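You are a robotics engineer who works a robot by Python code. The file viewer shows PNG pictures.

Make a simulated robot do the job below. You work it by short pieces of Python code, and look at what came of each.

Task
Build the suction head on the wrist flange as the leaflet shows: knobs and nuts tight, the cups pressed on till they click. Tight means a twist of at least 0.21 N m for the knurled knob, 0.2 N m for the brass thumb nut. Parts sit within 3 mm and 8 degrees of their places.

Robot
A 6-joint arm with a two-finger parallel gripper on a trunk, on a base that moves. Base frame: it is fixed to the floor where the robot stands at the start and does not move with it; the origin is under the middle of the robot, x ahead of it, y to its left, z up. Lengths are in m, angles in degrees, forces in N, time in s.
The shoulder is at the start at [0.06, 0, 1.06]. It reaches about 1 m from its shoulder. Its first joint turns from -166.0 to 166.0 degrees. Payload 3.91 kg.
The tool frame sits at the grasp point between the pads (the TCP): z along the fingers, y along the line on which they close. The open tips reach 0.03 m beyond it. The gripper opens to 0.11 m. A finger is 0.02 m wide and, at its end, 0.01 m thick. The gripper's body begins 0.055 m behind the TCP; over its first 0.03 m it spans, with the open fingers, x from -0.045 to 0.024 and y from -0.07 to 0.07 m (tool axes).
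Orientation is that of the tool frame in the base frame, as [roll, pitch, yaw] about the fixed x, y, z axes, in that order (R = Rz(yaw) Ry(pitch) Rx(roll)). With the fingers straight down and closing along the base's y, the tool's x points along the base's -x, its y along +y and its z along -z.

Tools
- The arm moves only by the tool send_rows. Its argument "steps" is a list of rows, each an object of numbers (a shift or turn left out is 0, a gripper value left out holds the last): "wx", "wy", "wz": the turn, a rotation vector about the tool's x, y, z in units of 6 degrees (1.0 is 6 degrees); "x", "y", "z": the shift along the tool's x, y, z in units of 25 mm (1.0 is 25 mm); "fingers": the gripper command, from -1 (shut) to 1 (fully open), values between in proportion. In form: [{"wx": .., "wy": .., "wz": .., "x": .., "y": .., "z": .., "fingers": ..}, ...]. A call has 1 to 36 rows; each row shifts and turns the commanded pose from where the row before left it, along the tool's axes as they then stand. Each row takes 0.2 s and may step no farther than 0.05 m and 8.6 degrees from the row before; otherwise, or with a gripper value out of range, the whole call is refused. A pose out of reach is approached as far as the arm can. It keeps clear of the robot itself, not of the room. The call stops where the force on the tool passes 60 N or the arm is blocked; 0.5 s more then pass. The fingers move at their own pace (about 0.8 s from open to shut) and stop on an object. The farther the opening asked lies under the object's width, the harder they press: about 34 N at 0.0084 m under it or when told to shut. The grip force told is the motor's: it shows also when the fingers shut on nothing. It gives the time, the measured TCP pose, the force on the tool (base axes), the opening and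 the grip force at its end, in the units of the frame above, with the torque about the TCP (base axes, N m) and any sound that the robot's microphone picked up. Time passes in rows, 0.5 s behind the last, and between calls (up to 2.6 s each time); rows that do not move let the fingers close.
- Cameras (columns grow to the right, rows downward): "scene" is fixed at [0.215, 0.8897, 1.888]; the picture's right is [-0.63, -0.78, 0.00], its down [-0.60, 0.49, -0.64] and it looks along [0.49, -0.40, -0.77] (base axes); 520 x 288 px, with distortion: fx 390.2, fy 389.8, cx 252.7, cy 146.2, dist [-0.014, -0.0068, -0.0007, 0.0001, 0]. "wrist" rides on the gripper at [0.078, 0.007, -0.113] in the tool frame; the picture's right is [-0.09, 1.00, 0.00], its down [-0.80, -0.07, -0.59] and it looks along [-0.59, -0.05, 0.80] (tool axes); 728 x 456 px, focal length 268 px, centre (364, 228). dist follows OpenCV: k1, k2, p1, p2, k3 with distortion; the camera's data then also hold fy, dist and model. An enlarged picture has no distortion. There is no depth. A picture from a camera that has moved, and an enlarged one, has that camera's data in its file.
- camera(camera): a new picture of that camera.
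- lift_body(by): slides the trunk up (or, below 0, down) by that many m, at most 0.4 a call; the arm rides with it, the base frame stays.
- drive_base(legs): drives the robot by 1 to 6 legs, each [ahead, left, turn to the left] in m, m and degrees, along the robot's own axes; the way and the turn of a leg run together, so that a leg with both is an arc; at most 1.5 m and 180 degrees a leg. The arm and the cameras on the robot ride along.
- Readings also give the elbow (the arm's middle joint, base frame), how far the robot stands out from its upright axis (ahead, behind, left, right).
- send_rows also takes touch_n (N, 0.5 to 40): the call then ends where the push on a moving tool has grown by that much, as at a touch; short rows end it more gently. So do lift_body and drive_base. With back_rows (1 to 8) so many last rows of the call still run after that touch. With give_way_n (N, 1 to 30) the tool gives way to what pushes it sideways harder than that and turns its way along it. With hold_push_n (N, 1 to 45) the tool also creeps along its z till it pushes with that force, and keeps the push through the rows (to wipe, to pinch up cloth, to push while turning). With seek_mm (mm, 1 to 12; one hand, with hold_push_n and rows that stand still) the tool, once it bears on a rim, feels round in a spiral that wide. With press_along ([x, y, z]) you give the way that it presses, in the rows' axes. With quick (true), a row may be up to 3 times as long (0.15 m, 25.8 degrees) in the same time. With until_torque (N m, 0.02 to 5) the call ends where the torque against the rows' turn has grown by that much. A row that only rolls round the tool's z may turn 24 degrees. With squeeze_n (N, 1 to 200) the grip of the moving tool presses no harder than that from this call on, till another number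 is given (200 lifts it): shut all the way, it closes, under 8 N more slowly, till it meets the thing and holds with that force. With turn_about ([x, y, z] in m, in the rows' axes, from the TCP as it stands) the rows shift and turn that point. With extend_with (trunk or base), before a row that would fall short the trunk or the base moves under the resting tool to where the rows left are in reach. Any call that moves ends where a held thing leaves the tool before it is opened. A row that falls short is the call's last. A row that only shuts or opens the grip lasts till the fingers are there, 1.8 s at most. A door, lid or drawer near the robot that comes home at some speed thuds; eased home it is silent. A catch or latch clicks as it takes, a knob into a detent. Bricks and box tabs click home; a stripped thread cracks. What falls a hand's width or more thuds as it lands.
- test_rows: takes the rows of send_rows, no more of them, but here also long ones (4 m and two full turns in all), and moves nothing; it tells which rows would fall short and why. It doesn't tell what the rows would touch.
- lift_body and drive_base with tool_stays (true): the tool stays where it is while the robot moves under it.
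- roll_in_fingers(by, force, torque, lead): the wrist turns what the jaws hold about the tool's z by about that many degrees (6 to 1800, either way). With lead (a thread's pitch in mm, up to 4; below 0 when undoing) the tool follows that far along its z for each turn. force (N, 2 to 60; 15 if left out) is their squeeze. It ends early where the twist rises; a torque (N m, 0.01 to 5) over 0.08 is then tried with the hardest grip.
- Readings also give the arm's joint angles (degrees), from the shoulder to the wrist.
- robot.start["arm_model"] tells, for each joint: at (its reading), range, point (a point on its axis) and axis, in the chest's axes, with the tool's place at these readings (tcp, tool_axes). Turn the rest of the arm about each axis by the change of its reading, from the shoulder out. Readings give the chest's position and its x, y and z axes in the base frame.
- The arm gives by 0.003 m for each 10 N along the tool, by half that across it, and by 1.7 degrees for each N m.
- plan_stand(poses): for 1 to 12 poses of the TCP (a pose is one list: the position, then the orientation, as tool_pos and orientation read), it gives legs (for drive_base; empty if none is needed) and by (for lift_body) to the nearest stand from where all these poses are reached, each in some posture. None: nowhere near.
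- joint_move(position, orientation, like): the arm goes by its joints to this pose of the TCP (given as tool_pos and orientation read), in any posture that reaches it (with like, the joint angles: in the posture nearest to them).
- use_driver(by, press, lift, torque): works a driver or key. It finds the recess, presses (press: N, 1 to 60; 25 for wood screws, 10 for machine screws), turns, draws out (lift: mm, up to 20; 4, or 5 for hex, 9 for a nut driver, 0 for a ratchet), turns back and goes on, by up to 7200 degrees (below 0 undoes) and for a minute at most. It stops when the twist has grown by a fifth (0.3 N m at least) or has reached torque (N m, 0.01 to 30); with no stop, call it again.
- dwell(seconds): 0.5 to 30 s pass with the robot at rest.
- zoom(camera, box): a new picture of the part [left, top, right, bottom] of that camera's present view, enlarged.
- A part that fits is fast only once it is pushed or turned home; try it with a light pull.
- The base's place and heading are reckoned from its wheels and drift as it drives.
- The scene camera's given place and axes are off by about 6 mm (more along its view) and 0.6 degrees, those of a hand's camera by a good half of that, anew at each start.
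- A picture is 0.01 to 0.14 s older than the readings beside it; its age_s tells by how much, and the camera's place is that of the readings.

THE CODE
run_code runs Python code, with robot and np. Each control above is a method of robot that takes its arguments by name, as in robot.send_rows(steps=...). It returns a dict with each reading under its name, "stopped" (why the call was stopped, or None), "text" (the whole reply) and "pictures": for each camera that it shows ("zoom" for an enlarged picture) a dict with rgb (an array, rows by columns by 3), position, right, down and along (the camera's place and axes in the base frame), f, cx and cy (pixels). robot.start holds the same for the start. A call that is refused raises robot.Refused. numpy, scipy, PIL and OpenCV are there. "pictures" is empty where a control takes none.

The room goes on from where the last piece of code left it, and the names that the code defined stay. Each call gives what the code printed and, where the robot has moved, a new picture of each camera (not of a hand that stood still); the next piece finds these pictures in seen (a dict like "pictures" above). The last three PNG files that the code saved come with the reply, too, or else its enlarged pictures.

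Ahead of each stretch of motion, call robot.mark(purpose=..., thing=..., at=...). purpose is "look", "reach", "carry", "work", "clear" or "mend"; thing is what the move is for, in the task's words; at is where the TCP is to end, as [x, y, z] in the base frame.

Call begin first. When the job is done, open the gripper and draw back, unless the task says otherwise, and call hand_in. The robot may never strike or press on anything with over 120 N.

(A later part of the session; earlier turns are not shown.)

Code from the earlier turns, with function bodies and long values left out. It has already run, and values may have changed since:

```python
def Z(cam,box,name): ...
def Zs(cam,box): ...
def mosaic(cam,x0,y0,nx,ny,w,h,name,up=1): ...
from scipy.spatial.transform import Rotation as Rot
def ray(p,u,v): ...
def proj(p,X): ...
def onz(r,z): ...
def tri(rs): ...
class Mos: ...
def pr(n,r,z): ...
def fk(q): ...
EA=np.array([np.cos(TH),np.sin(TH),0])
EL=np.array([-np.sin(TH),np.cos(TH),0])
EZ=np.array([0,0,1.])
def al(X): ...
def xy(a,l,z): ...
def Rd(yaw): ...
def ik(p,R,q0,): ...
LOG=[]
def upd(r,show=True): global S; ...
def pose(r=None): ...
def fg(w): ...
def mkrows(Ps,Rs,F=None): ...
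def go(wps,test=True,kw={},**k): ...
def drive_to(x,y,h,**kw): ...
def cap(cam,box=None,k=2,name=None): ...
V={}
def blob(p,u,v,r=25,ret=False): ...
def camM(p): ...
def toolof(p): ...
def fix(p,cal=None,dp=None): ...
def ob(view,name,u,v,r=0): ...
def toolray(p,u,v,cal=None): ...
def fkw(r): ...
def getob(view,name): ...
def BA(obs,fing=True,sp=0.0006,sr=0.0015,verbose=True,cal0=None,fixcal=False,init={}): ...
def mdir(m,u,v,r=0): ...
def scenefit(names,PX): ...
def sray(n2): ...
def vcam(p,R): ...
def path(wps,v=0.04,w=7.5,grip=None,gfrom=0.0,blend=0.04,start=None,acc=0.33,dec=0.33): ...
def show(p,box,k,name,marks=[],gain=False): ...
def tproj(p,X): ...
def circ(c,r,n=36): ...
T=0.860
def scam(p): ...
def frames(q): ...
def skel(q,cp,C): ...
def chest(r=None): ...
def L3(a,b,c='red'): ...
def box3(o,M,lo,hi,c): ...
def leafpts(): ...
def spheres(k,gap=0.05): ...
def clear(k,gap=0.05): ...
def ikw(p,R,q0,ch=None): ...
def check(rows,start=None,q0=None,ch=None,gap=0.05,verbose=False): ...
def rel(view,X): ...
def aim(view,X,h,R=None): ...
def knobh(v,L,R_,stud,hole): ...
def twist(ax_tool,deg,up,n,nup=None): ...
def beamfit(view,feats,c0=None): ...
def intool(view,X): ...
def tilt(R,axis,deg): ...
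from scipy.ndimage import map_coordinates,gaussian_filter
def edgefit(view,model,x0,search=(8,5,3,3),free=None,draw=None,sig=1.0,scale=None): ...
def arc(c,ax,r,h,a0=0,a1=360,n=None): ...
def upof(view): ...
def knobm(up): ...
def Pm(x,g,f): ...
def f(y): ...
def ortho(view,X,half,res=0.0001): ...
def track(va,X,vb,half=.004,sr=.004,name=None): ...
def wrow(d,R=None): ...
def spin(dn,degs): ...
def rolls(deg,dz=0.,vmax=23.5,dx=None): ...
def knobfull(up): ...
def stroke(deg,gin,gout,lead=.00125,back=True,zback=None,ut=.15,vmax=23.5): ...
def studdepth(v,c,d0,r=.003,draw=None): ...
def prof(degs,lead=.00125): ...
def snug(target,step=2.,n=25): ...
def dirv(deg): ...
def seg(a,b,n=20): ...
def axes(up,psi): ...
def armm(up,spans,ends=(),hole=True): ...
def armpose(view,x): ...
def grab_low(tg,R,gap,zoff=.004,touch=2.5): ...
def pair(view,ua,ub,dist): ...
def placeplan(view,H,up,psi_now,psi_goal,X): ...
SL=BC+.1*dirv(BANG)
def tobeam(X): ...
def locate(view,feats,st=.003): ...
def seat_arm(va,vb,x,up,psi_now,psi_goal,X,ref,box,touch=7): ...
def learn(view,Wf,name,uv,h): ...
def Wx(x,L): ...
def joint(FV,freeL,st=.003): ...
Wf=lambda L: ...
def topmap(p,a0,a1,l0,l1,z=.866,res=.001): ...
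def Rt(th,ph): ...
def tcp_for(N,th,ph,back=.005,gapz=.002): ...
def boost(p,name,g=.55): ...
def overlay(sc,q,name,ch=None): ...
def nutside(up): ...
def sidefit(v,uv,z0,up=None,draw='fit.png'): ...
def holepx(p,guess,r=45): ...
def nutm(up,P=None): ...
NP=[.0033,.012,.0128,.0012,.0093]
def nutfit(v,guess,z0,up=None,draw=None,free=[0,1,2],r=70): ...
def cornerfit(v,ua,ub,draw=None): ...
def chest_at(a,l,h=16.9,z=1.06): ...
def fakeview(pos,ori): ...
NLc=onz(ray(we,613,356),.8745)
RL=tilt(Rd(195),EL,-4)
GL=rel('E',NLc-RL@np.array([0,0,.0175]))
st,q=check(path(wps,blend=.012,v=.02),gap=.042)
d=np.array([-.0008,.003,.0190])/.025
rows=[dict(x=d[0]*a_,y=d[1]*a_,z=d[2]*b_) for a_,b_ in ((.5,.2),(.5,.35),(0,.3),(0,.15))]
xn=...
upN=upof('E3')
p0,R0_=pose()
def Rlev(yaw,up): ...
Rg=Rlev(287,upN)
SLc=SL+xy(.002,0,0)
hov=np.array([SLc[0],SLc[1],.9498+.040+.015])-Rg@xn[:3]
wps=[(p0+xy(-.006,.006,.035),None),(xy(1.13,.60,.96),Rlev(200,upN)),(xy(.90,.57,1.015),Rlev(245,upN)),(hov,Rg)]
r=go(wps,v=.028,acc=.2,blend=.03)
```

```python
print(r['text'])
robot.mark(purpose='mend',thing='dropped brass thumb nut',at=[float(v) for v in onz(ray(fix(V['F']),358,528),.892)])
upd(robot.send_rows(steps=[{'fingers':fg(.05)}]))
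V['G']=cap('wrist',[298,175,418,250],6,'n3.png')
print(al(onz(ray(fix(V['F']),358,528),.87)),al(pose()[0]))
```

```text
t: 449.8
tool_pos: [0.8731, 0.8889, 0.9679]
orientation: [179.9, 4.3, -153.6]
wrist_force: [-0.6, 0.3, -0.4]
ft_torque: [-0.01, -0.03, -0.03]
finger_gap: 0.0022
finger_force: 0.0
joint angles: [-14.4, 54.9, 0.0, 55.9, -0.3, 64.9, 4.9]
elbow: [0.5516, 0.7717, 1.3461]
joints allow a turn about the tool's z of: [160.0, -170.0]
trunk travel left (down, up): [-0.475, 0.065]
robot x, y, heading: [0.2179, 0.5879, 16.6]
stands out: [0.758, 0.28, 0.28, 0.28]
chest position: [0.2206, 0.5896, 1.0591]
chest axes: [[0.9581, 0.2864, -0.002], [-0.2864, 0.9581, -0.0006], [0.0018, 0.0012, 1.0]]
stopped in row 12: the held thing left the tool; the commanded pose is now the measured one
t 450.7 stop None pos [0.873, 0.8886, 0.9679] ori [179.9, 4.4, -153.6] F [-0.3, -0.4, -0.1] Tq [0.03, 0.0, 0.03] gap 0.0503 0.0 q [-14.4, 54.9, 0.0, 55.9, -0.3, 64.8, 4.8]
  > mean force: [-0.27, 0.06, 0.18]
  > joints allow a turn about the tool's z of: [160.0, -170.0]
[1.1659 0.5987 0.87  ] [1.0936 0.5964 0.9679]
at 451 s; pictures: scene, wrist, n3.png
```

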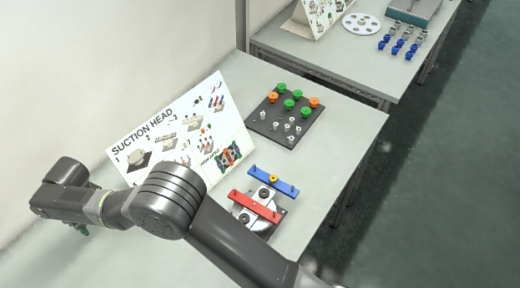

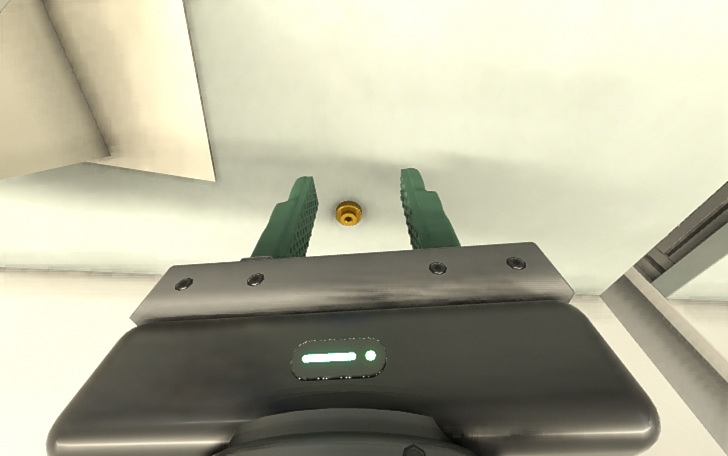

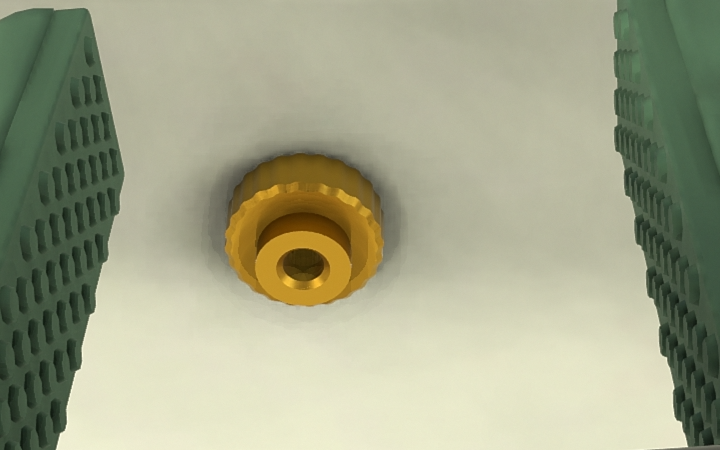

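```python
prev=None
for l in LOG:
    if l['finger_force']>5 or (prev is not None and prev['finger_force']>5):
        mv=np.linalg.norm(np.array(l['tool_pos'])-prev['tool_pos']) if prev else 0
        if mv>.03 or (prev['finger_force']<=5 and l['tool_pos'][2]<.91): print(l['t'],al(l['tool_pos']),l['orientation'],l['finger_gap'],l['finger_force'],round(mv,3),(l['stopped'] or '')[:50])
    prev=l
```

```text
10.2 [ 0.7286 -0.1771  0.8943] [179.9, 0.2, -73.3] 0.0479 34.6 0.065 
12.1 [ 0.7238 -0.0469  0.9989] [-179.9, -0.5, -73.2] 0.0 26.1 0.167 stopped in row 8: the held thing left the tool; th
14.3 [ 0.7294 -0.1776  0.8988] [179.9, 0.0, -73.3] 0.0622 0.2 0.165 
19.0 [ 0.7272 -0.1781  0.9087] [179.9, 0.1, -73.4] 0.0481 34.3 0.019 
24.1 [0.6969 0.3226 1.0178] [-179.8, -0.1, -72.9] 0.0481 33.8 0.513 
26.3 [0.7641 0.3066 0.9753] [-179.9, -0.3, -73.4] 0.0481 33.6 0.081 
40.1 [ 1.1887 -0.0831  0.8927] [179.7, 0.2, -73.1] 0.03 34.1 0.053 
45.7 [0.765  0.2578 1.0077] [179.9, 0.0, -73.0] 0.03 34.1 0.556 
47.1 [0.7613 0.2617 0.9774] [179.9, 0.0, -73.0] 0.03 33.8 0.031 
215.2 [ 1.1519 -0.0143  0.8945] [179.9, 15.9, -73.2] 0.0308 34.2 0.05 
221.2 [0.7631 0.3525 1.0021] [180.0, 15.8, -73.2] 0.0308 34.2 0.545 
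286.0 [0.6265 0.1398 0.8918] [-180.0, -0.1, -73.9] 0.0293 34.3 0.001 
291.3 [0.8015 0.3062 0.9946] [179.8, -0.2, -163.6] 0.0293 34.0 0.262 
304.6 [ 1.1329 -0.193   0.8914] [180.0, 0.0, -158.7] 0.0291 34.0 0.06 
310.4 [0.7263 0.2029 0.9959] [180.0, 0.0, -162.5] 0.0291 34.1 0.577 
323.1 [0.9519 0.5475 0.8899] [180.0, 0.1, -170.2] 0.0294 34.1 0.06 
327.5 [0.7256 0.4075 0.9903] [179.9, 0.2, -163.4] 0.0294 34.0 0.284 
340.0 [ 1.1132 -0.2556  0.8906] [-179.9, 0.1, -163.1] 0.025 33.8 0.0 
342.1 [ 1.0062 -0.196   0.9816] [180.0, 0.3, -140.3] 0.0 26.2 0.153 stopped in row 9: the held thing left the tool; th
346.9 [ 1.0885 -0.15    1.0399] [-179.9, 0.0, -84.9] 0.045 0.0 0.111 
362.4 [1.2145 0.1653 0.8848] [179.4, -63.3, 97.3] 0.025 9.8 0.0 
364.8 [1.1962 0.0669 0.8923] [179.5, -63.3, 97.2] 0.025 9.9 0.1 
368.1 [ 1.1474 -0.1362  0.8871] [179.7, -63.4, 97.5] 0.025 10.3 0.209 
375.3 [ 1.1473 -0.1207  0.8906] [180.0, 0.0, 97.0] 0.0246 12.9 0.008 
382.2 [0.764  0.2091 1.0229] [180.0, -0.2, -73.3] 0.0246 12.5 0.523 
383.6 [0.7653 0.2078 0.9862] [-180.0, 0.0, -72.7] 0.0246 12.3 0.037 
447.1 [1.2318 0.4995 0.8902] [179.7, 4.1, -164.7] 0.0253 12.6 0.001 
449.8 [1.0938 0.5967 0.9679] [179.9, 4.3, -153.6] 0.0022 0.0 0.186 stopped in row 12: the held thing left the tool; t
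at 451 s; pictures: none, as the robot has not moved
```

```python
wg=fix(V['G']);Nu=onz(ray(wg,303,267),.875);print(al(Nu))
def hv(ph): return np.cos(np.radians(ph))*EA+np.sin(np.radians(ph))*EL
ph=-65
G1,R1=tcp_for(Nu,60,ph,back=.002,gapz=.001)
pre=G1-hv(ph)*.03+[0,0,.028]
p0,R0_=pose()
wps=[(xy(1.10,.64,.96),Rt(25,-100)),(pre,R1)]
st,q=check(path(wps,blend=.03),gap=.045,verbose=True)
st,q=check(path([(G1,R1)],start=st,v=.015),start=st,q0=q,gap=.045)
Hc=R1.T@(np.array([Nu[0],Nu[1],T+.005])-G1);print('head centre in tool',Hc)
P=xy(.92,.70,T+.009)
st,q=check(path([(P-R1@Hc,R1)],start=st,v=.025),start=st,q0=q,gap=.025)
w2=[(xy(.92,.70,T+h_)-Rt(t_,ph)@Hc,Rt(t_,ph)) for t_,h_ in ((40,.014),(15,.018),(-10,.018),(-30,.016))]
st,q=check(path(w2,start=st,v=.02),start=st,q0=q,gap=.025,verbose=True)
```

```text
[1.1705 0.5901 0.875 ]
0 [1.0938 0.5974 0.9677] [-15.  55.   0.  56.  -1.  65.   3.] [(0.056, 'body'), (0.15, 'body'), (0.139, 'upper')] 0.0
1 [1.0941 0.5997 0.9673] [-15.  56.   0.  55.  -1.  67.   0.] [(0.061, 'body'), (0.148, 'body'), (0.139, 'upper')] 0.0
2 [1.0946 0.6034 0.9666] [-16.  57.   0.  53.  -2.  70.  -4.] [(0.069, 'body'), (0.146, 'body'), (0.139, 'upper')] 0.0
3 [1.0952 0.6075 0.9659] [-16.  58.   0.  51.  -4.  73. -10.] [(0.079, 'body'), (0.145, 'body'), (0.139, 'upper')] 0.0
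4 [1.0958 0.6117 0.9651] [-17.  59.   0.  49.  -6.  76. -15.] [(0.09, 'body'), (0.138, 'body'), (0.139, 'upper')] 0.0
5 [1.0965 0.6158 0.9644] [-18.  60.   0.  47.  -8.  79. -21.] [(0.091, 'cam'), (0.133, 'body'), (0.139, 'upper')] 0.0
6 [1.0971 0.6199 0.9636] [-19.  62.   0.  45. -10.  81. -26.] [(0.091, 'cam'), (0.128, 'body'), (0.139, 'upper')] 0.0
7 [1.0977 0.6241 0.9629] [-20.  63.   0.  44. -12.  83. -32.] [(0.092, 'cam'), (0.124, 'body'), (0.139, 'upper')] 0.0
8 [1.0983 0.6282 0.9621] [-21.  64.   0.  43. -14.  85. -37.] [(0.094, 'cam'), (0.121, 'body'), (0.139, 'upper')] 0.0
9 [1.0989 0.6324 0.9614] [-22.  65.   0.  42. -16.  86. -43.] [(0.099, 'cam'), (0.12, 'body'), (0.137, 'body')] 0.0
10 [1.0995 0.6365 0.9606] [-23.  65.   0.  42. -19.  87. -48.] [(0.104, 'cam'), (0.12, 'body'), (0.133, 'body')] 0.0
11 [1.102  0.6392 0.9582] [-24.  66.   0.  41. -22.  87. -53.] [(0.112, 'cam'), (0.119, 'body'), (0.128, 'body')] 0.0
12 [1.1084 0.6391 0.952 ] [-25.  68.   0.  42. -27.  86. -55.] [(0.124, 'cam'), (0.118, 'body'), (0.117, 'body')] 0.0
13 [1.1157 0.6383 0.9451] [-26.  69.   0.  43. -33.  84. -56.] [(0.136, 'cam'), (0.116, 'body'), (0.104, 'body')] 0.0
14 [1.123  0.6375 0.9382] [-27.  70.   0.  44. -39.  82. -57.] [(0.147, 'finger'), (0.113, 'body'), (0.091, 'body')] 0.0
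15 [1.1303 0.6367 0.9312] [-27.  71.   0.  46. -46.  80. -58.] [(0.142, 'finger'), (0.111, 'body'), (0.077, 'body')] 0.0
16 [1.1376 0.6358 0.9243] [-28.  73.   0.  48. -52.  78. -58.] [(0.137, 'finger'), (0.109, 'body'), (0.064, 'body')] 0.0
17 [1.1441 0.6351 0.9181] [-28.  74.   0.  50. -58.  76. -57.] [(0.134, 'finger'), (0.103, 'finger'), (0.052, 'body')] 0.0
18 [1.1482 0.6347 0.9143] [-28.  74.   0.  51. -62.  75. -57.] [(0.132, 'finger'), (0.099, 'finger'), (0.044, 'body')] 0.0
19 [1.1498 0.6345 0.9127] [-28.  75.   0.  51. -64.  75. -57.] [(0.131, 'finger'), (0.097, 'finger'), (0.041, 'body')] 0.0
rows 20 leaf/wall/table [(0.056, 'body', 0), (0.097, 'finger', 19), (0.041, 'body', 19)] ik 0.0 dq 6.5 q [-28.  75.   0.  51. -64.  75. -57.]
rows 6 leaf/wall/table [(0.1, 'finger', 5), (0.084, 'finger', 5), (0.013, 'body', 5)] ik 0.0 dq 0.7 q [-25.  77.   0.  50. -66.  72. -56.]
head centre in tool [-0.0075 -0.      0.0263]
rows 14 leaf/wall/table [(0.107, 'finger', 0), (0.098, 'finger', 0), (0.013, 'body', 0)] ik 0.0 dq 4.2 q [-48.  63.   0.  87. -56.  75. -29.]
0 [0.9123 0.7166 0.8895] [-47.  62.   0.  87. -55.  73. -30.] [(0.201, 'finger'), (0.344, 'finger'), (0.02, 'body')] 0.0
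1 [0.9129 0.7151 0.8916] [-47.  60.   0.  88. -53.  70. -32.] [(0.2, 'finger'), (0.342, 'body'), (0.027, 'body')] 0.0
2 [0.914  0.7128 0.8949] [-45.  57.   0.  89. -50.  65. -35.] [(0.199, 'finger'), (0.338, 'body'), (0.039, 'body')] 0.0
3 [0.9153 0.7101 0.8981] [-44.  55.   0.  89. -45.  60. -40.] [(0.198, 'finger'), (0.334, 'body'), (0.051, 'body')] 0.0
4 [0.9166 0.7072 0.9006] [-42.  52.   0.  90. -40.  56. -46.] [(0.197, 'finger'), (0.329, 'body'), (0.062, 'body')] 0.0
5 [0.9181 0.7042 0.9025] [-39.  50.   0.  89. -33.  52. -53.] [(0.196, 'finger'), (0.324, 'body'), (0.072, 'body')] 0.0
6 [0.9195 0.7011 0.9038] [-37.  49.   0.  89. -25.  49. -61.] [(0.184, 'cam'), (0.319, 'body'), (0.08, 'body')] 0.0
7 [0.9209 0.6981 0.9043] [-34.  48.   0.  88. -15.  47. -70.] [(0.162, 'cam'), (0.314, 'body'), (0.087, 'body')] 0.0
8 [0.9223 0.695  0.9041] [-31.  47.   0.  86.  -6.  47. -80.] [(0.139, 'cam'), (0.308, 'body'), (0.092, 'body')] 0.0
9 [0.9237 0.692  0.9032] [-28.  47.   0.  84.   4.  48. -90.] [(0.117, 'cam'), (0.302, 'body'), (0.094, 'body')] 0.0
10 [0.9251 0.6891 0.9018] [-24.  48.   0.  82.  14.  51. -99.] [(0.096, 'cam'), (0.295, 'body'), (0.09, 'body')] 0.0
11 [0.9263 0.6865 0.8996] [ -21.   49.    0.   80.   22.   54. -108.] [(0.076, 'cam'), (0.289, 'body'), (0.084, 'body')] 0.0
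12 [0.9274 0.6842 0.8972] [ -18.   50.    0.   78.   29.   58. -114.] [(0.06, 'cam'), (0.283, 'wrist'), (0.078, 'body')] 0.0
13 [0.928  0.6828 0.8956] [ -16.   51.    0.   77.   33.   61. -118.] [(0.05, 'cam'), (0.273, 'wrist'), (0.073, 'body')] 0.0
14 [0.9283 0.6822 0.895 ] [ -16.   52.    0.   77.   34.   62. -119.] [(0.046, 'cam'), (0.269, 'wrist'), (0.071, 'body')] 0.0
rows 15 leaf/wall/table [(0.046, 'cam', 14), (0.269, 'wrist', 14), (0.02, 'body', 0)] ik 0.0 dq 9.9 q [ -16.   52.    0.   77.   34.   62. -119.]
at 451 s; pictures: none, as the robot has not moved
```

```python
robot.mark(purpose='mend',thing='upturned brass thumb nut',at=[float(v) for v in G1])
go(wps,blend=.03,grip=.044)
V['H']=cap('wrist',[298,130,418,205],6,'n3.png')
print(proj(fix(V['H']),Nu))
```

```text
t 455.9 stop None pos [0.9187, 0.9398, 0.9124] ori [180.0, -59.8, -48.2] F [0.3, -0.3, -0.2] Tq [0.01, -0.01, -0.01] gap 0.0437 0.0 q [-27.4, 75.0, 0.0, 50.6, -63.6, 74.6, -57.4]
  > joints allow a turn about the tool's z of: [230.0, -110.0]
[387.3691 303.6368]
at 456 s; pictures: scene, wrist, n3.png
```

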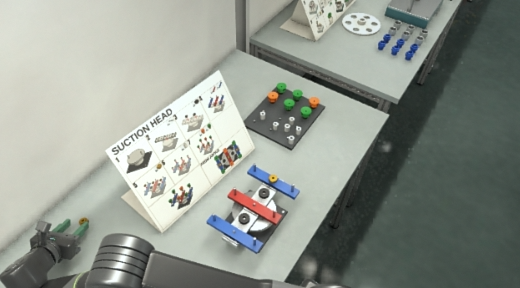

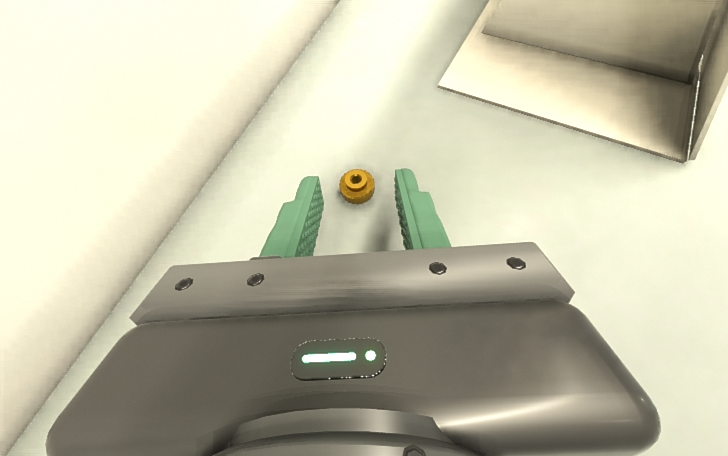

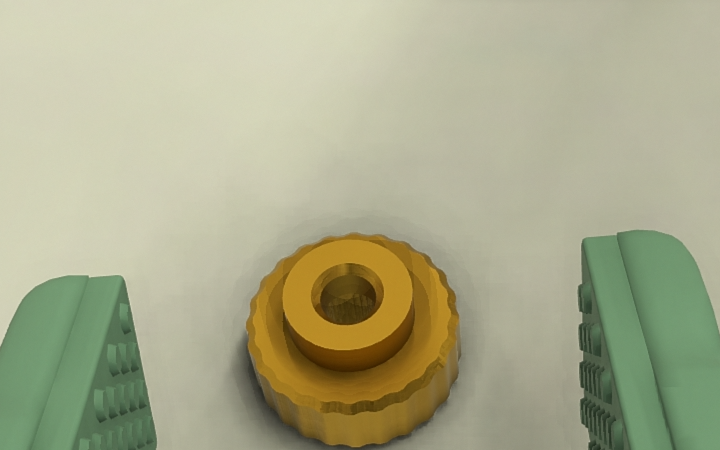

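```python
def invm(up): return lambda x:[arc(x[:3],up,x[3],0),arc(x[:3],up,x[4],0),arc(x[:3],up,.0128,-x[5],60,300),arc(x[:3],up,.0128,-x[6],130,230)]
def invfit(v,uv,z0,up=None,draw='fit.png',x0=[.0078,.0043,.0062,.0142],free=[0,1,2,3,4,5,6]):
    up=upof(v) if up is None else up
    o,d=toolray(V[v],*uv);c0=o+d*(z0-o[2])/d[2]
    x=edgefit(v,invm(up),[*c0,*x0],search=(6,4,3,2),draw=draw,free=free)
    tp,tR=toolof(V[v]);print('collar top',x[:3],'head centre',x[:3]-up*.010,'world',al(tp+tR@x[:3]));return x
V['H']=cap('wrist',[298,145,418,220],6)
z0=intool('H',onz(ray(fix(V['H']),348,205),.8745))[2];print(z0)
xi=invfit('H',(348,205),z0)
```

```text
0.05938430999378028
fit [-0.0079 -0.0028  0.0587  0.0077  0.0043  0.0059  0.0139] sd [0.0001 0.     0.0002 0.     0.     0.     0.0001] n 254 / 269 med 0.25
collar top [-0.0079 -0.0028  0.0587] head centre [-0.0165 -0.0028  0.0637] world [1.1755 0.5906 0.8753]
at 456 s; pictures: fit.png
```

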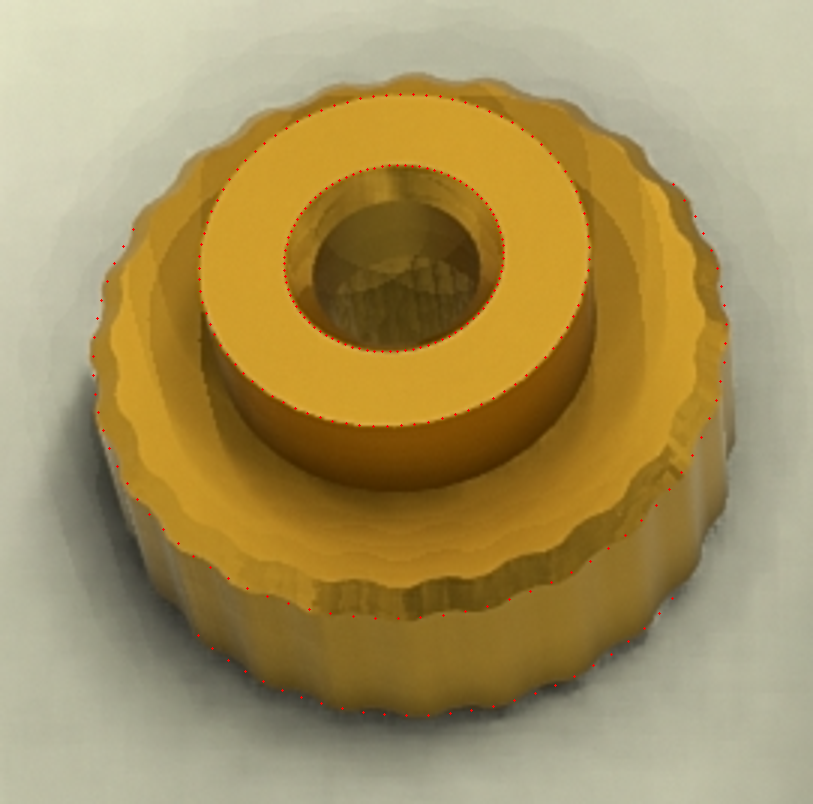

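```python
upH=upof('H');p0,R0_=pose()
dT=(xi[:3]-upH*.010)-np.array([-.0068,0,.0258])
tgt=p0+R0_@dT
go([(tgt+[0,0,.012],None),(tgt+[0,0,.0025],None)],v=.014,blend=.006,grip=.036,gfrom=.6)
r=upd(robot.send_rows(steps=[wrow([0,0,-.001])]*4,touch_n=4))
V['H1']=cap('wrist',[298,160,418,235],6,'n3.png')
```

```text
t 457.4 stop None pos [0.9366, 0.9223, 0.8864] ori [179.3, -59.9, -47.7] F [-0.2, -0.4, -0.2] Tq [-0.01, 0.02, -0.03] gap 0.0355 0.0 q [-25.1, 77.6, 0.0, 49.3, -65.1, 72.5, -57.1]
  > joints allow a turn about the tool's z of: [230.0, -110.0]
t 458.4 stop None pos [0.938, 0.9207, 0.8839] ori [179.6, -59.9, -47.8] F [-1.6, -0.3, 2.9] Tq [-0.04, -0.03, -0.06] gap 0.0357 0.1 q [-25.1, 78.1, 0.0, 48.9, -65.2, 72.5, -57.0]
  > joints allow a turn about the tool's z of: [230.0, -110.0]
at 458 s; pictures: scene, wrist, n3.png
```

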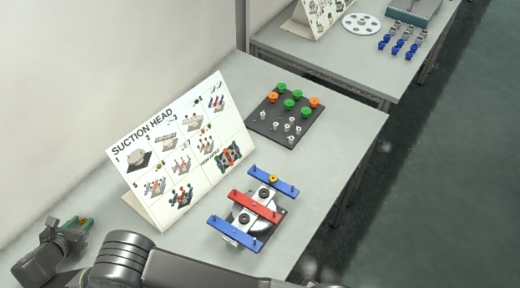

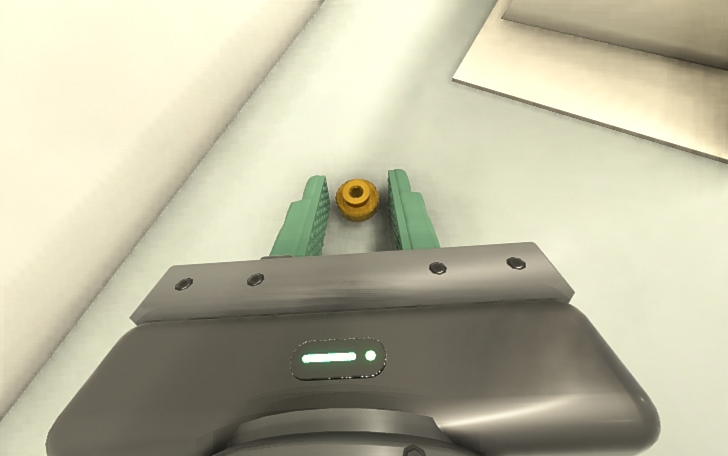

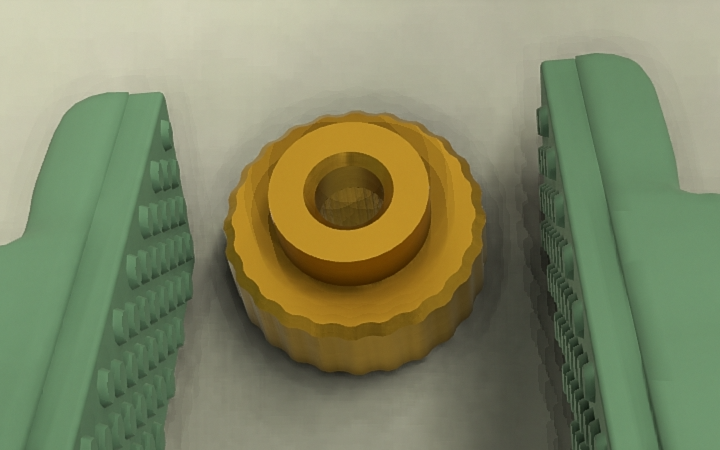

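```python
IP=[.0077,.0043,.0059,.0139]
xi=invfit('H1',(349,191),.021,x0=IP,free=[0,1,2],draw=None)
hc=xi[:3]-upof('H1')*.010
row=wrow([0,0,.0006]);row['y']+=hc[1]/.025*.7;row['fingers']=fg(.030)
upd(robot.send_rows(steps=[row,{'fingers':-1}],squeeze_n=14))
V['H2']=cap('wrist',[298,160,418,235],6,'n3.png')
xi=invfit('H2',(359,190),.021,x0=IP,free=[0,1,2],draw='fit.png')
```

```text
fit [ 0.0023 -0.0008  0.0216  0.0077  0.0043  0.0059  0.0139] sd [0.     0.     0.0001] n 263 / 269 med 0.24
collar top [ 0.0023 -0.0008  0.0216] head centre [-0.0064 -0.0009  0.0266] world [1.1744 0.5903 0.8761]
t 460.0 stop None pos [0.9377, 0.9211, 0.8838] ori [179.9, -60.1, -48.2] F [0.2, -0.6, 0.2] Tq [-0.05, -0.04, 0.0] gap 0.0252 12.9 q [-25.1, 78.1, 0.0, 49.0, -65.3, 72.5, -56.7]
  > joints allow a turn about the tool's z of: [230.0, -110.0]
fit [0.0025 0.     0.0221 0.0077 0.0043 0.0059 0.0139] sd [0.     0.     0.0001] n 261 / 269 med 0.26
collar top [0.0025 0.     0.0221] head centre [-0.0061  0.      0.027 ] world [1.1745 0.5901 0.8762]
at 460 s; pictures: scene, wrist, n3.png, fit.png
```

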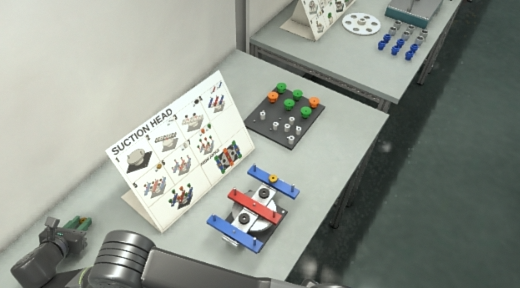

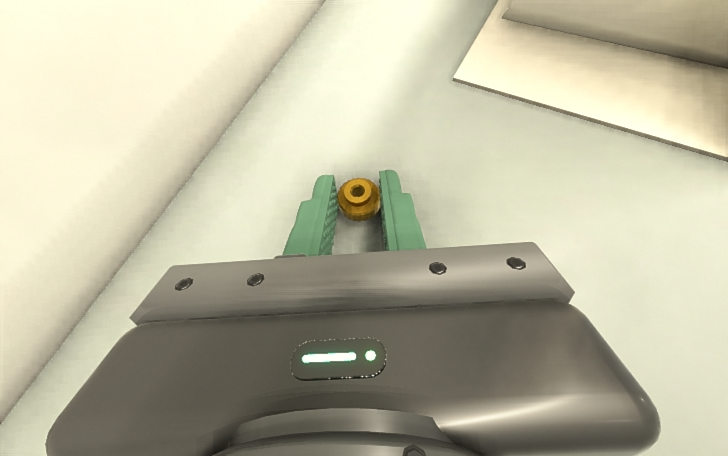

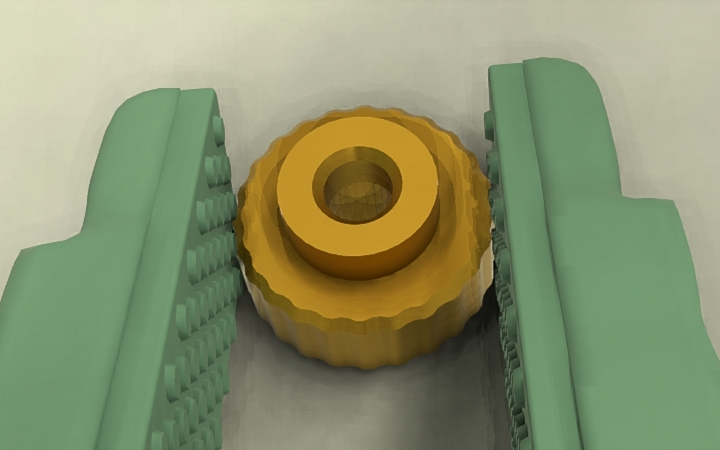

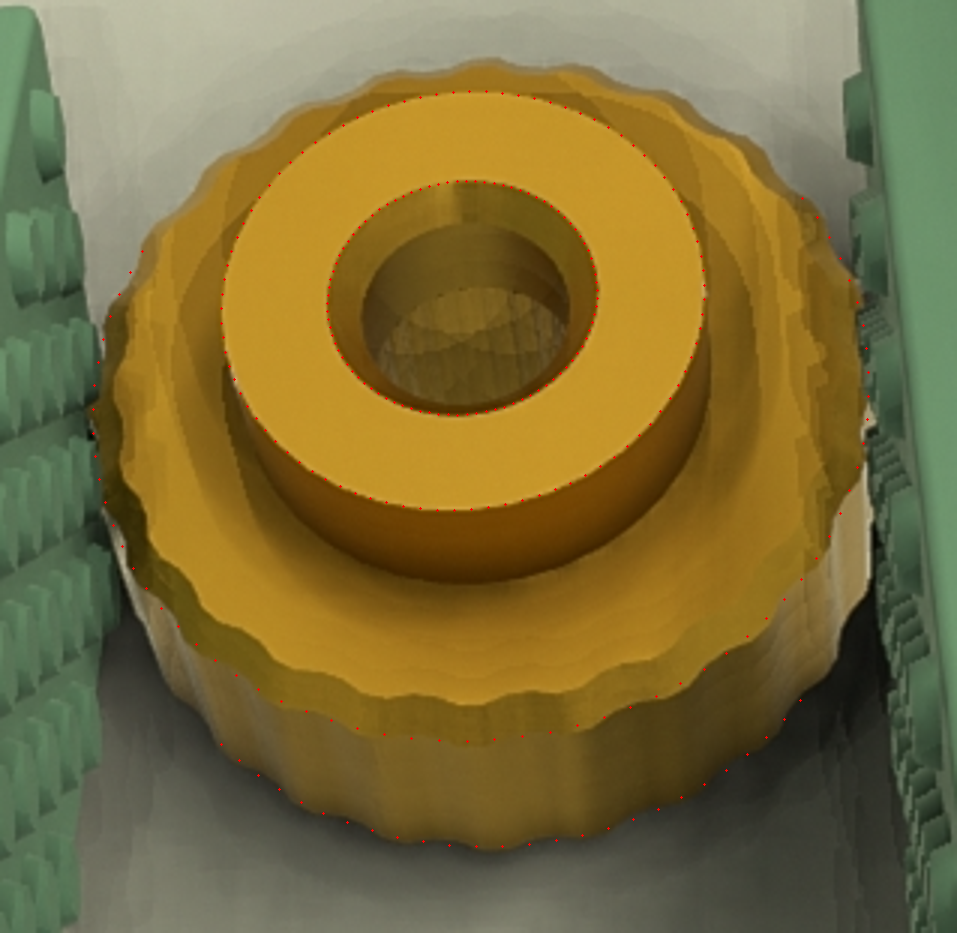

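```python
def phase(v,c,up,h,a0,a1,r=.0128):
    p=V[v];im=np.log(p['rgb'].astype(float)+25);im=np.stack([gaussian_filter(im[...,k],.8) for k in range(3)],-1)
    n=int(a1-a0)*2+1;rs=np.arange(-.0006,.00061,.00002)
    Q=np.stack([tproj(p,arc(c,up,r+d,h,a0,a1,n)) for d in rs],1)
    val=np.stack([map_coordinates(im[...,k],[Q[...,1],Q[...,0]],order=1,mode='nearest') for k in range(3)],-1)
    g=np.linalg.norm(val[:,4:]-val[:,:-4],axis=-1);e=rs[2:-2][g.argmax(1)];t=np.radians(np.linspace(a0,a1,n))
    out=[]
    for N in range(18,31):
        A_=np.c_[np.cos(N*t),np.sin(N*t),np.ones(n),np.cos(t),np.sin(t)];s=np.linalg.lstsq(A_,e,rcond=None)[0]
        out.append((np.hypot(*s[:2]),N,np.degrees(np.arctan2(s[1],s[0]))/N))
    b=max(out);o24=[o for o in out if o[1]==24][0];print(v,'best N',b[1],'amp mm',round(b[0]*1000,2),'peak at',round(b[2],1),'| N24',round(o24[0]*1000,2),round(o24[2],1))
for v,g,z in (('S1',(340,281),.016),('C1',(358,290),.018),('A',(358,440),.018),('E3',(358,288),.018),('A6',(358,300),.016),('A7',(358,300),.016)):
    up_=upof(v) ; x_=nutfit(v,g,z);phase(v,x_[:3],up_,-.0012,125,235);phase(v,x_[:3],up_,-.0093,-50,50)
phase('H2',xi[:3],upof('H2'),-.0139,130,230);phase('H2',xi[:3],upof('H2'),-.0059,-60,60)
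x_=sidefit('B7',holepx(V['B7'],(360,230)),.021,draw=None);phase('B7',x_[:3],upof('B7'),-.0093,130,230)
```

```text
fit [ 0.0018 -0.0004  0.0165  0.      0.      0.0033  0.012   0.0128  0.0012  0.0093] sd [0.0001 0.     0.0001] n 180 / 212 med 0.59
nut top in tool [ 0.0018 -0.0004  0.0165] world [ 1.1105 -0.257   0.8728]
S1 best N 24 amp mm 0.18 peak at 5.2 | N24 0.18 5.2
S1 best N 24 amp mm 0.17 peak at 4.4 | N24 0.17 4.4
fit [-0.0002 -0.      0.0181  0.      0.      0.0033  0.012   0.0128  0.0012  0.0093] sd [0.0001 0.     0.0001] n 192 / 212 med 0.5
nut top in tool [-0.0002 -0.      0.0181] world [ 1.1472 -0.1228  0.8732]
C1 best N 25 amp mm 0.16 peak at -6.0 | N24 0.13 1.3
C1 best N 24 amp mm 0.17 peak at 0.7 | N24 0.17 0.7
fit [-0.0001 -0.0001  0.018   0.      0.      0.0033  0.012   0.0128  0.0012  0.0093] sd [0.0001 0.     0.0001] n 184 / 212 med 0.44
nut top in tool [-0.0001 -0.0001  0.018 ] world [0.7656 0.2092 1.0037]
A best N 25 amp mm 0.18 peak at -5.7 | N24 0.17 1.6
A best N 24 amp mm 0.17 peak at 0.7 | N24 0.17 0.7
fit [ 0.0001 -0.      0.0182  0.      0.      0.0033  0.012   0.0128  0.0012  0.0093] sd [0.0001 0.     0.0001] n 191 / 212 med 0.56
nut top in tool [ 0.0001 -0.      0.0182] world [1.2315 0.5001 0.8737]
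E3 best N 25 amp mm 0.15 peak at 2.1 | N24 0.11 -5.3
E3 best N 24 amp mm 0.16 peak at -5.6 | N24 0.16 -5.6
fit [0.     0.     0.016  0.     0.     0.0033 0.012  0.0128 0.0012 0.0093] sd [0.0001 0.     0.0001] n 186 / 212 med 0.51
nut top in tool [0.    0.    0.016] world [0.7636 0.2066 0.959 ]
A6 best N 25 amp mm 0.15 peak at 5.0 | N24 0.11 -2.1
A6 best N 24 amp mm 0.17 peak at -2.6 | N24 0.17 -2.6
fit [-0.0009 -0.      0.017   0.      0.      0.0033  0.012   0.0128  0.0012  0.0093] sd [0.0001 0.     0.0001] n 191 / 212 med 0.46
nut top in tool [-0.0009 -0.      0.017 ] world [0.7653 0.2075 0.9595]
A7 best N 25 amp mm 0.16 peak at 3.7 | N24 0.14 -3.7
A7 best N 24 amp mm 0.17 peak at -3.8 | N24 0.17 -3.8
H2 best N 24 amp mm 0.17 peak at 3.0 | N24 0.17 3.0
H2 best N 24 amp mm 0.2 peak at 3.5 | N24 0.2 3.5
fit [-0.0011  0.0001  0.0193  0.0033] sd [0.0001 0.     0.0002 0.    ] n 164 / 189 med 0.49
top [-0.0011  0.0001  0.0193] head centre [-0.0056  0.      0.0216] world [1.2166 0.1805 0.8756]
B7 best N 24 amp mm 0.17 peak at 3.0 | N24 0.17 3.0
at 460 s; pictures: none, as the robot has not moved
```

```python
p0,R1=pose();Hc=xi[:3]-upof('H2')*.010;upI=upof('H2')
N0=p0+R1@Hc;print(al(N0))
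Pn=xy(.90,.72,N0[2])
robot.mark(purpose='mend',thing='upturned brass thumb nut: first quarter turn',at=[float(Pn[0]),float(Pn[1]),.895])
d=Pn-N0
go([(p0+d*.02+[0,0,.005],None),(p0+d+[0,0,.006],None)],v=.022,blend=.004,acc=.2)
V['H3']=cap('wrist',[298,160,418,235],6,'n3.png')
xi=invfit('H3',(359,190),.021,x0=IP,free=[0,1,2],draw=None)
```

```text
[1.1735 0.5902 0.865 ]
t 464.2 stop None pos [0.6393, 0.9685, 0.8897] ori [179.9, -60.0, -48.1] F [-0.7, -0.1, -1.0] Tq [0.01, 0.02, -0.03] gap 0.0252 13.3 q [-51.0, 63.0, 0.0, 85.6, -53.1, 76.7, -28.8]
  > joints allow a turn about the tool's z of: [200.0, -140.0]
fit [0.0025 0.     0.022  0.0077 0.0043 0.0059 0.0139] sd [0.     0.     0.0001] n 263 / 269 med 0.25
collar top [0.0025 0.     0.022 ] head centre [-0.0061  0.      0.027 ] world [0.9007 0.7213 0.881 ]
at 464 s; pictures: scene, wrist, n3.png
```

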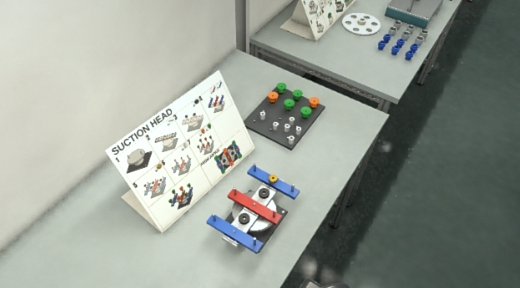

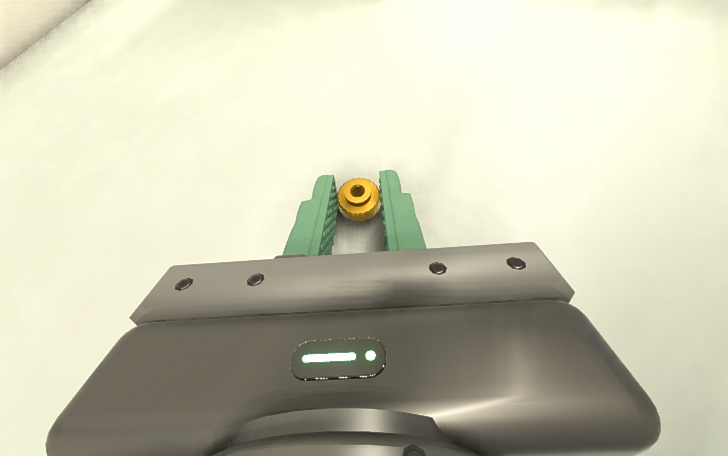

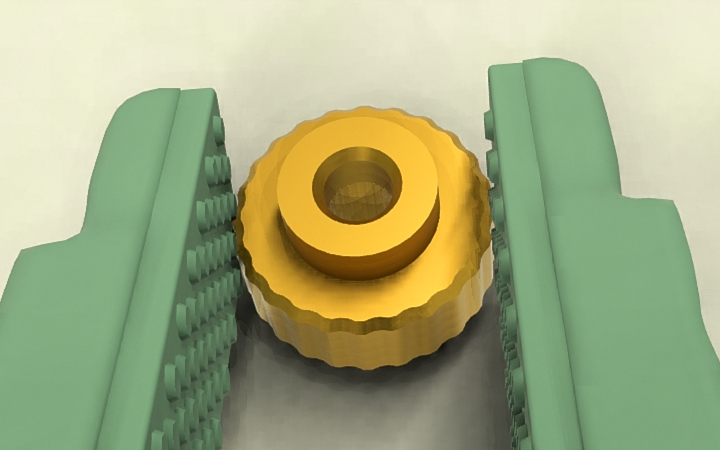

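```python
p0,R1=pose();N0=p0+R1@Hc;ph=-65
def atN(h_,t_): return (np.array([N0[0],N0[1],.8605+h_])-Rt(t_,ph)@Hc,Rt(t_,ph))
w2=[atN(h_,t_) for t_,h_ in ((40,.017),(15,.019),(-10,.019),(-30,.0165))]
st,q=check(path(w2,v=.02,blend=.003),gap=.025)
go(w2,v=.02,blend=.003)
r=upd(robot.send_rows(steps=[wrow([0,0,-.0012])]*6,touch_n=4))
V['H4']=cap('wrist',[298,160,418,235],6,'n3.png')
xi=invfit('H4',(359,190),.021,x0=IP,free=[0,1,2],draw=None,up=upI)
print('nut axis in world',al(toolof(V['H4'])[1]@upI),'centre',al(pose()[0]+pose()[1]@Hc))
```

```text
rows 15 leaf/wall/table [(0.074, 'cam', 14), (0.289, 'wrist', 14), (0.021, 'body', 0)] ik 0.0 dq 10.0 q [ -18.   50.    0.   79.   35.   60. -118.]
t 467.6 stop None pos [0.6662, 0.9374, 0.8976] ori [-179.7, 30.4, -48.2] F [0.7, 0.4, -0.6] Tq [-0.01, -0.01, 0.01] gap 0.0252 13.2 q [-18.2, 50.3, 0.0, 79.3, 35.6, 59.5, -118.0]
  > joints allow a turn about the tool's z of: [290.0, -50.0]
t 469.1 stop None pos [0.665, 0.9359, 0.8925] ori [-179.7, 30.3, -48.1] F [-0.3, -0.8, 1.3] Tq [0.02, 0.03, 0.04] gap 0.0252 13.2 q [-18.1, 50.9, 0.0, 79.4, 35.8, 59.0, -118.5]
  > joints allow a turn about the tool's z of: [290.0, -50.0]
fit [0.0027 0.     0.022  0.0077 0.0043 0.0059 0.0139] sd [0.     0.     0.0001] n 253 / 269 med 0.24
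collar top [0.0027 0.     0.022 ] head centre [-0.006   0.      0.0269] world [0.9054 0.7107 0.8709]
nut axis in world [ 0.4197 -0.9076 -0.0078] centre [0.9005 0.7194 0.8722]
at 469 s; pictures: scene, wrist, n3.png
```

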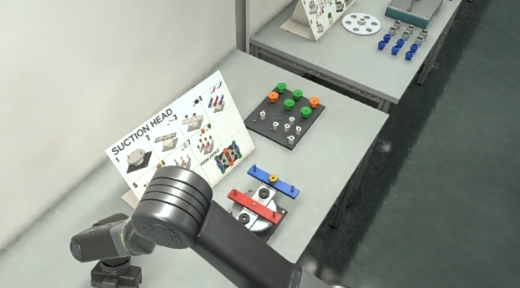

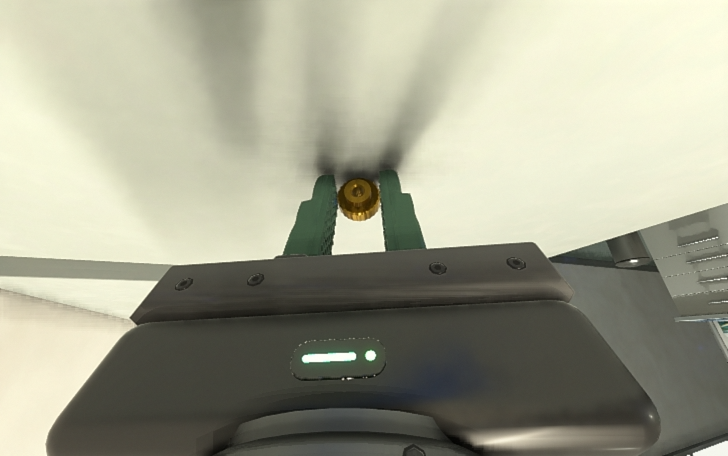

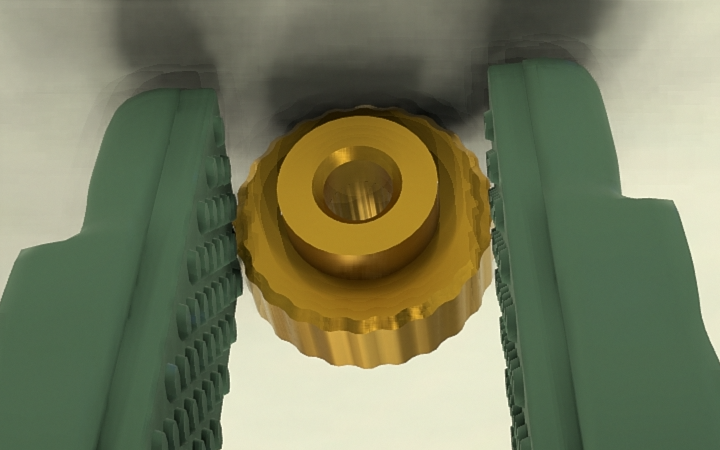

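```python
p0,R1=pose();N0=p0+R1@Hc
upd(robot.send_rows(steps=[{'fingers':fg(.042)}]),False)
V['H5']=cap('wrist',[298,160,418,235],6,'n2.png')
H2=np.array([0,0,.0245])
def atN2(dz,t_,H=H2): return (N0+[0,0,dz]-Rt(t_,ph)@H,Rt(t_,ph))
w2=[atN2(dz,t_) for t_,dz in ((-15,.005),(15,.005),(40,.005),(60,.004))]
st,q=check(path(w2,v=.02,blend=.003),gap=.042)
robot.mark(purpose='mend',thing='brass thumb nut on its rim: second quarter turn',at=[float(v) for v in w2[-1][0]])
go(w2,v=.02,blend=.003)
V['H6']=cap('wrist',[298,160,418,235],6,'n3.png')
```

```text
rows 15 leaf/wall/table [(0.074, 'cam', 0), (0.293, 'wrist', 0), (0.016, 'body', 14)] ik 0.0 dq 10.2 q [-51.  63.   0.  86. -53.  76. -28.]
t 473.0 stop None pos [0.6364, 0.9682, 0.8863] ori [-180.0, -60.3, -48.1] F [0.5, 0.1, -0.5] Tq [0.0, 0.03, 0.01] gap 0.0424 0.0 q [-51.3, 63.3, 0.0, 85.9, -53.3, 76.6, -28.1]
  > joints allow a turn about the tool's z of: [200.0, -140.0]
at 473 s; pictures: scene, wrist, n2.png, n3.png
```

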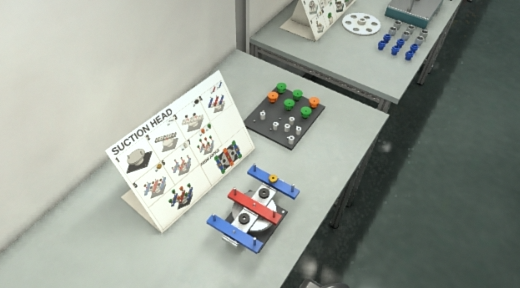

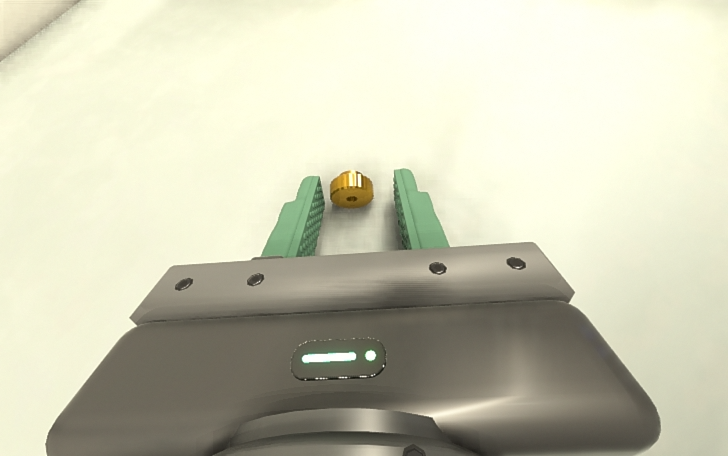

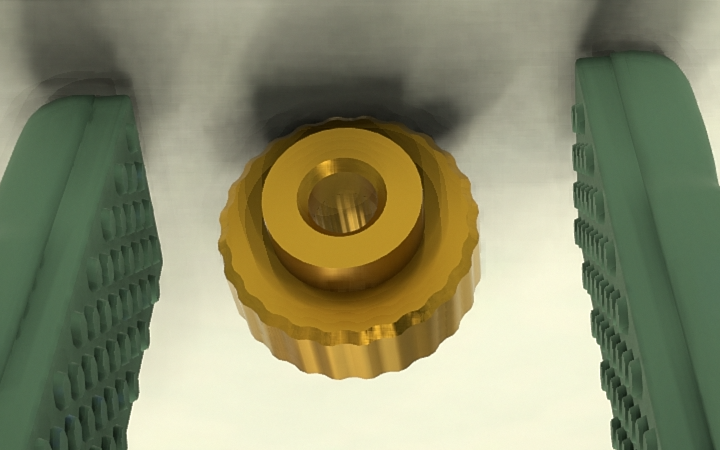

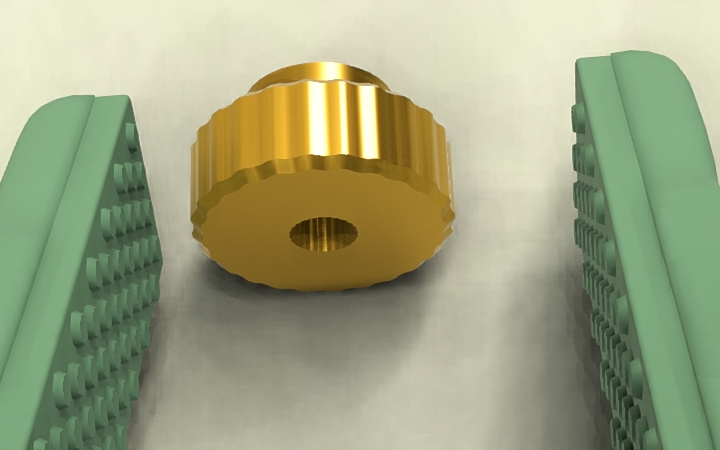

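```python
upR=toolof(V['H6'])[1].T@(-hv(ph));print(upR)
o,d=toolray(V['H6'],323,234);c0=o+d*(.022-o[2])/d[2]
x=edgefit('H6',nutm(upR),[*c0,0,0,*NP],search=(10,6,4,3,2),free=[0,1,2,4],draw='fit.png')
hc=x[:3]-upR*.005;print('head centre',hc)
```

```text
[-0.4966  0.0011 -0.868 ]
fit [-0.004  -0.004   0.0244  0.      0.0004  0.0033  0.012   0.0128  0.0012  0.0093] sd [0.0001 0.     0.0002 0.003 ] n 168 / 212 med 0.65
head centre [-0.0015 -0.004   0.0288]
at 473 s; pictures: fit.png
```

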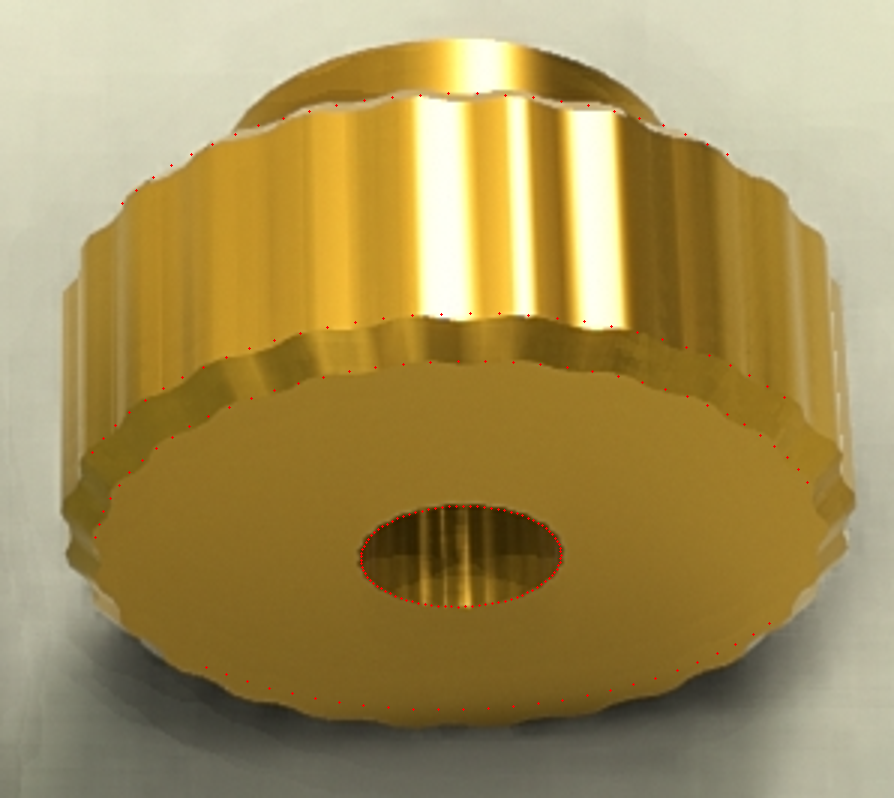

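```python
d=(hc-np.array([-.0005,0,.0248]))/.025
upd(robot.send_rows(steps=[dict(x=d[0]*.5,y=d[1]*.6,z=d[2]*.5),dict(x=d[0]*.5,y=d[1]*.4,z=d[2]*.5,fingers=fg(.031)),{'fingers':-1}],squeeze_n=14))
V['H7']=cap('wrist',[298,160,418,235],6,'n3.png')
uv=holepx(V['H7'],(360,250),60);print(uv)
o,d=toolray(V['H7'],*uv);c0=o+d*(.0205-o[2])/d[2]
upR=toolof(V['H7'])[1].T@(-hv(ph))
x=edgefit('H7',nutm(upR),[*c0,0,0,*NP],search=(10,6,4,3,2),free=[0,1,2,3],draw='fit.png')
Hc=x[:3]-upR*.005;print('head centre',Hc)
```

```text
t 474.8 stop None pos [0.642, 0.9682, 0.8845] ori [179.4, -60.3, -47.7] F [-0.1, 0.3, -0.1] Tq [0.01, 0.0, 0.01] gap 0.0247 13.4 q [-50.8, 63.8, 0.0, 85.1, -53.6, 76.7, -28.8]
  > joints allow a turn about the tool's z of: [200.0, -140.0]
[362.7172 243.9742]
fit [-0.0041 -0.0001  0.0215  0.009   0.      0.0033  0.012   0.0128  0.0012  0.0093] sd [0.0001 0.     0.0002 0.0023] n 173 / 212 med 0.53
head centre [-0.0016 -0.0001  0.0258]
at 475 s; pictures: scene, wrist, n3.png, fit.png
```

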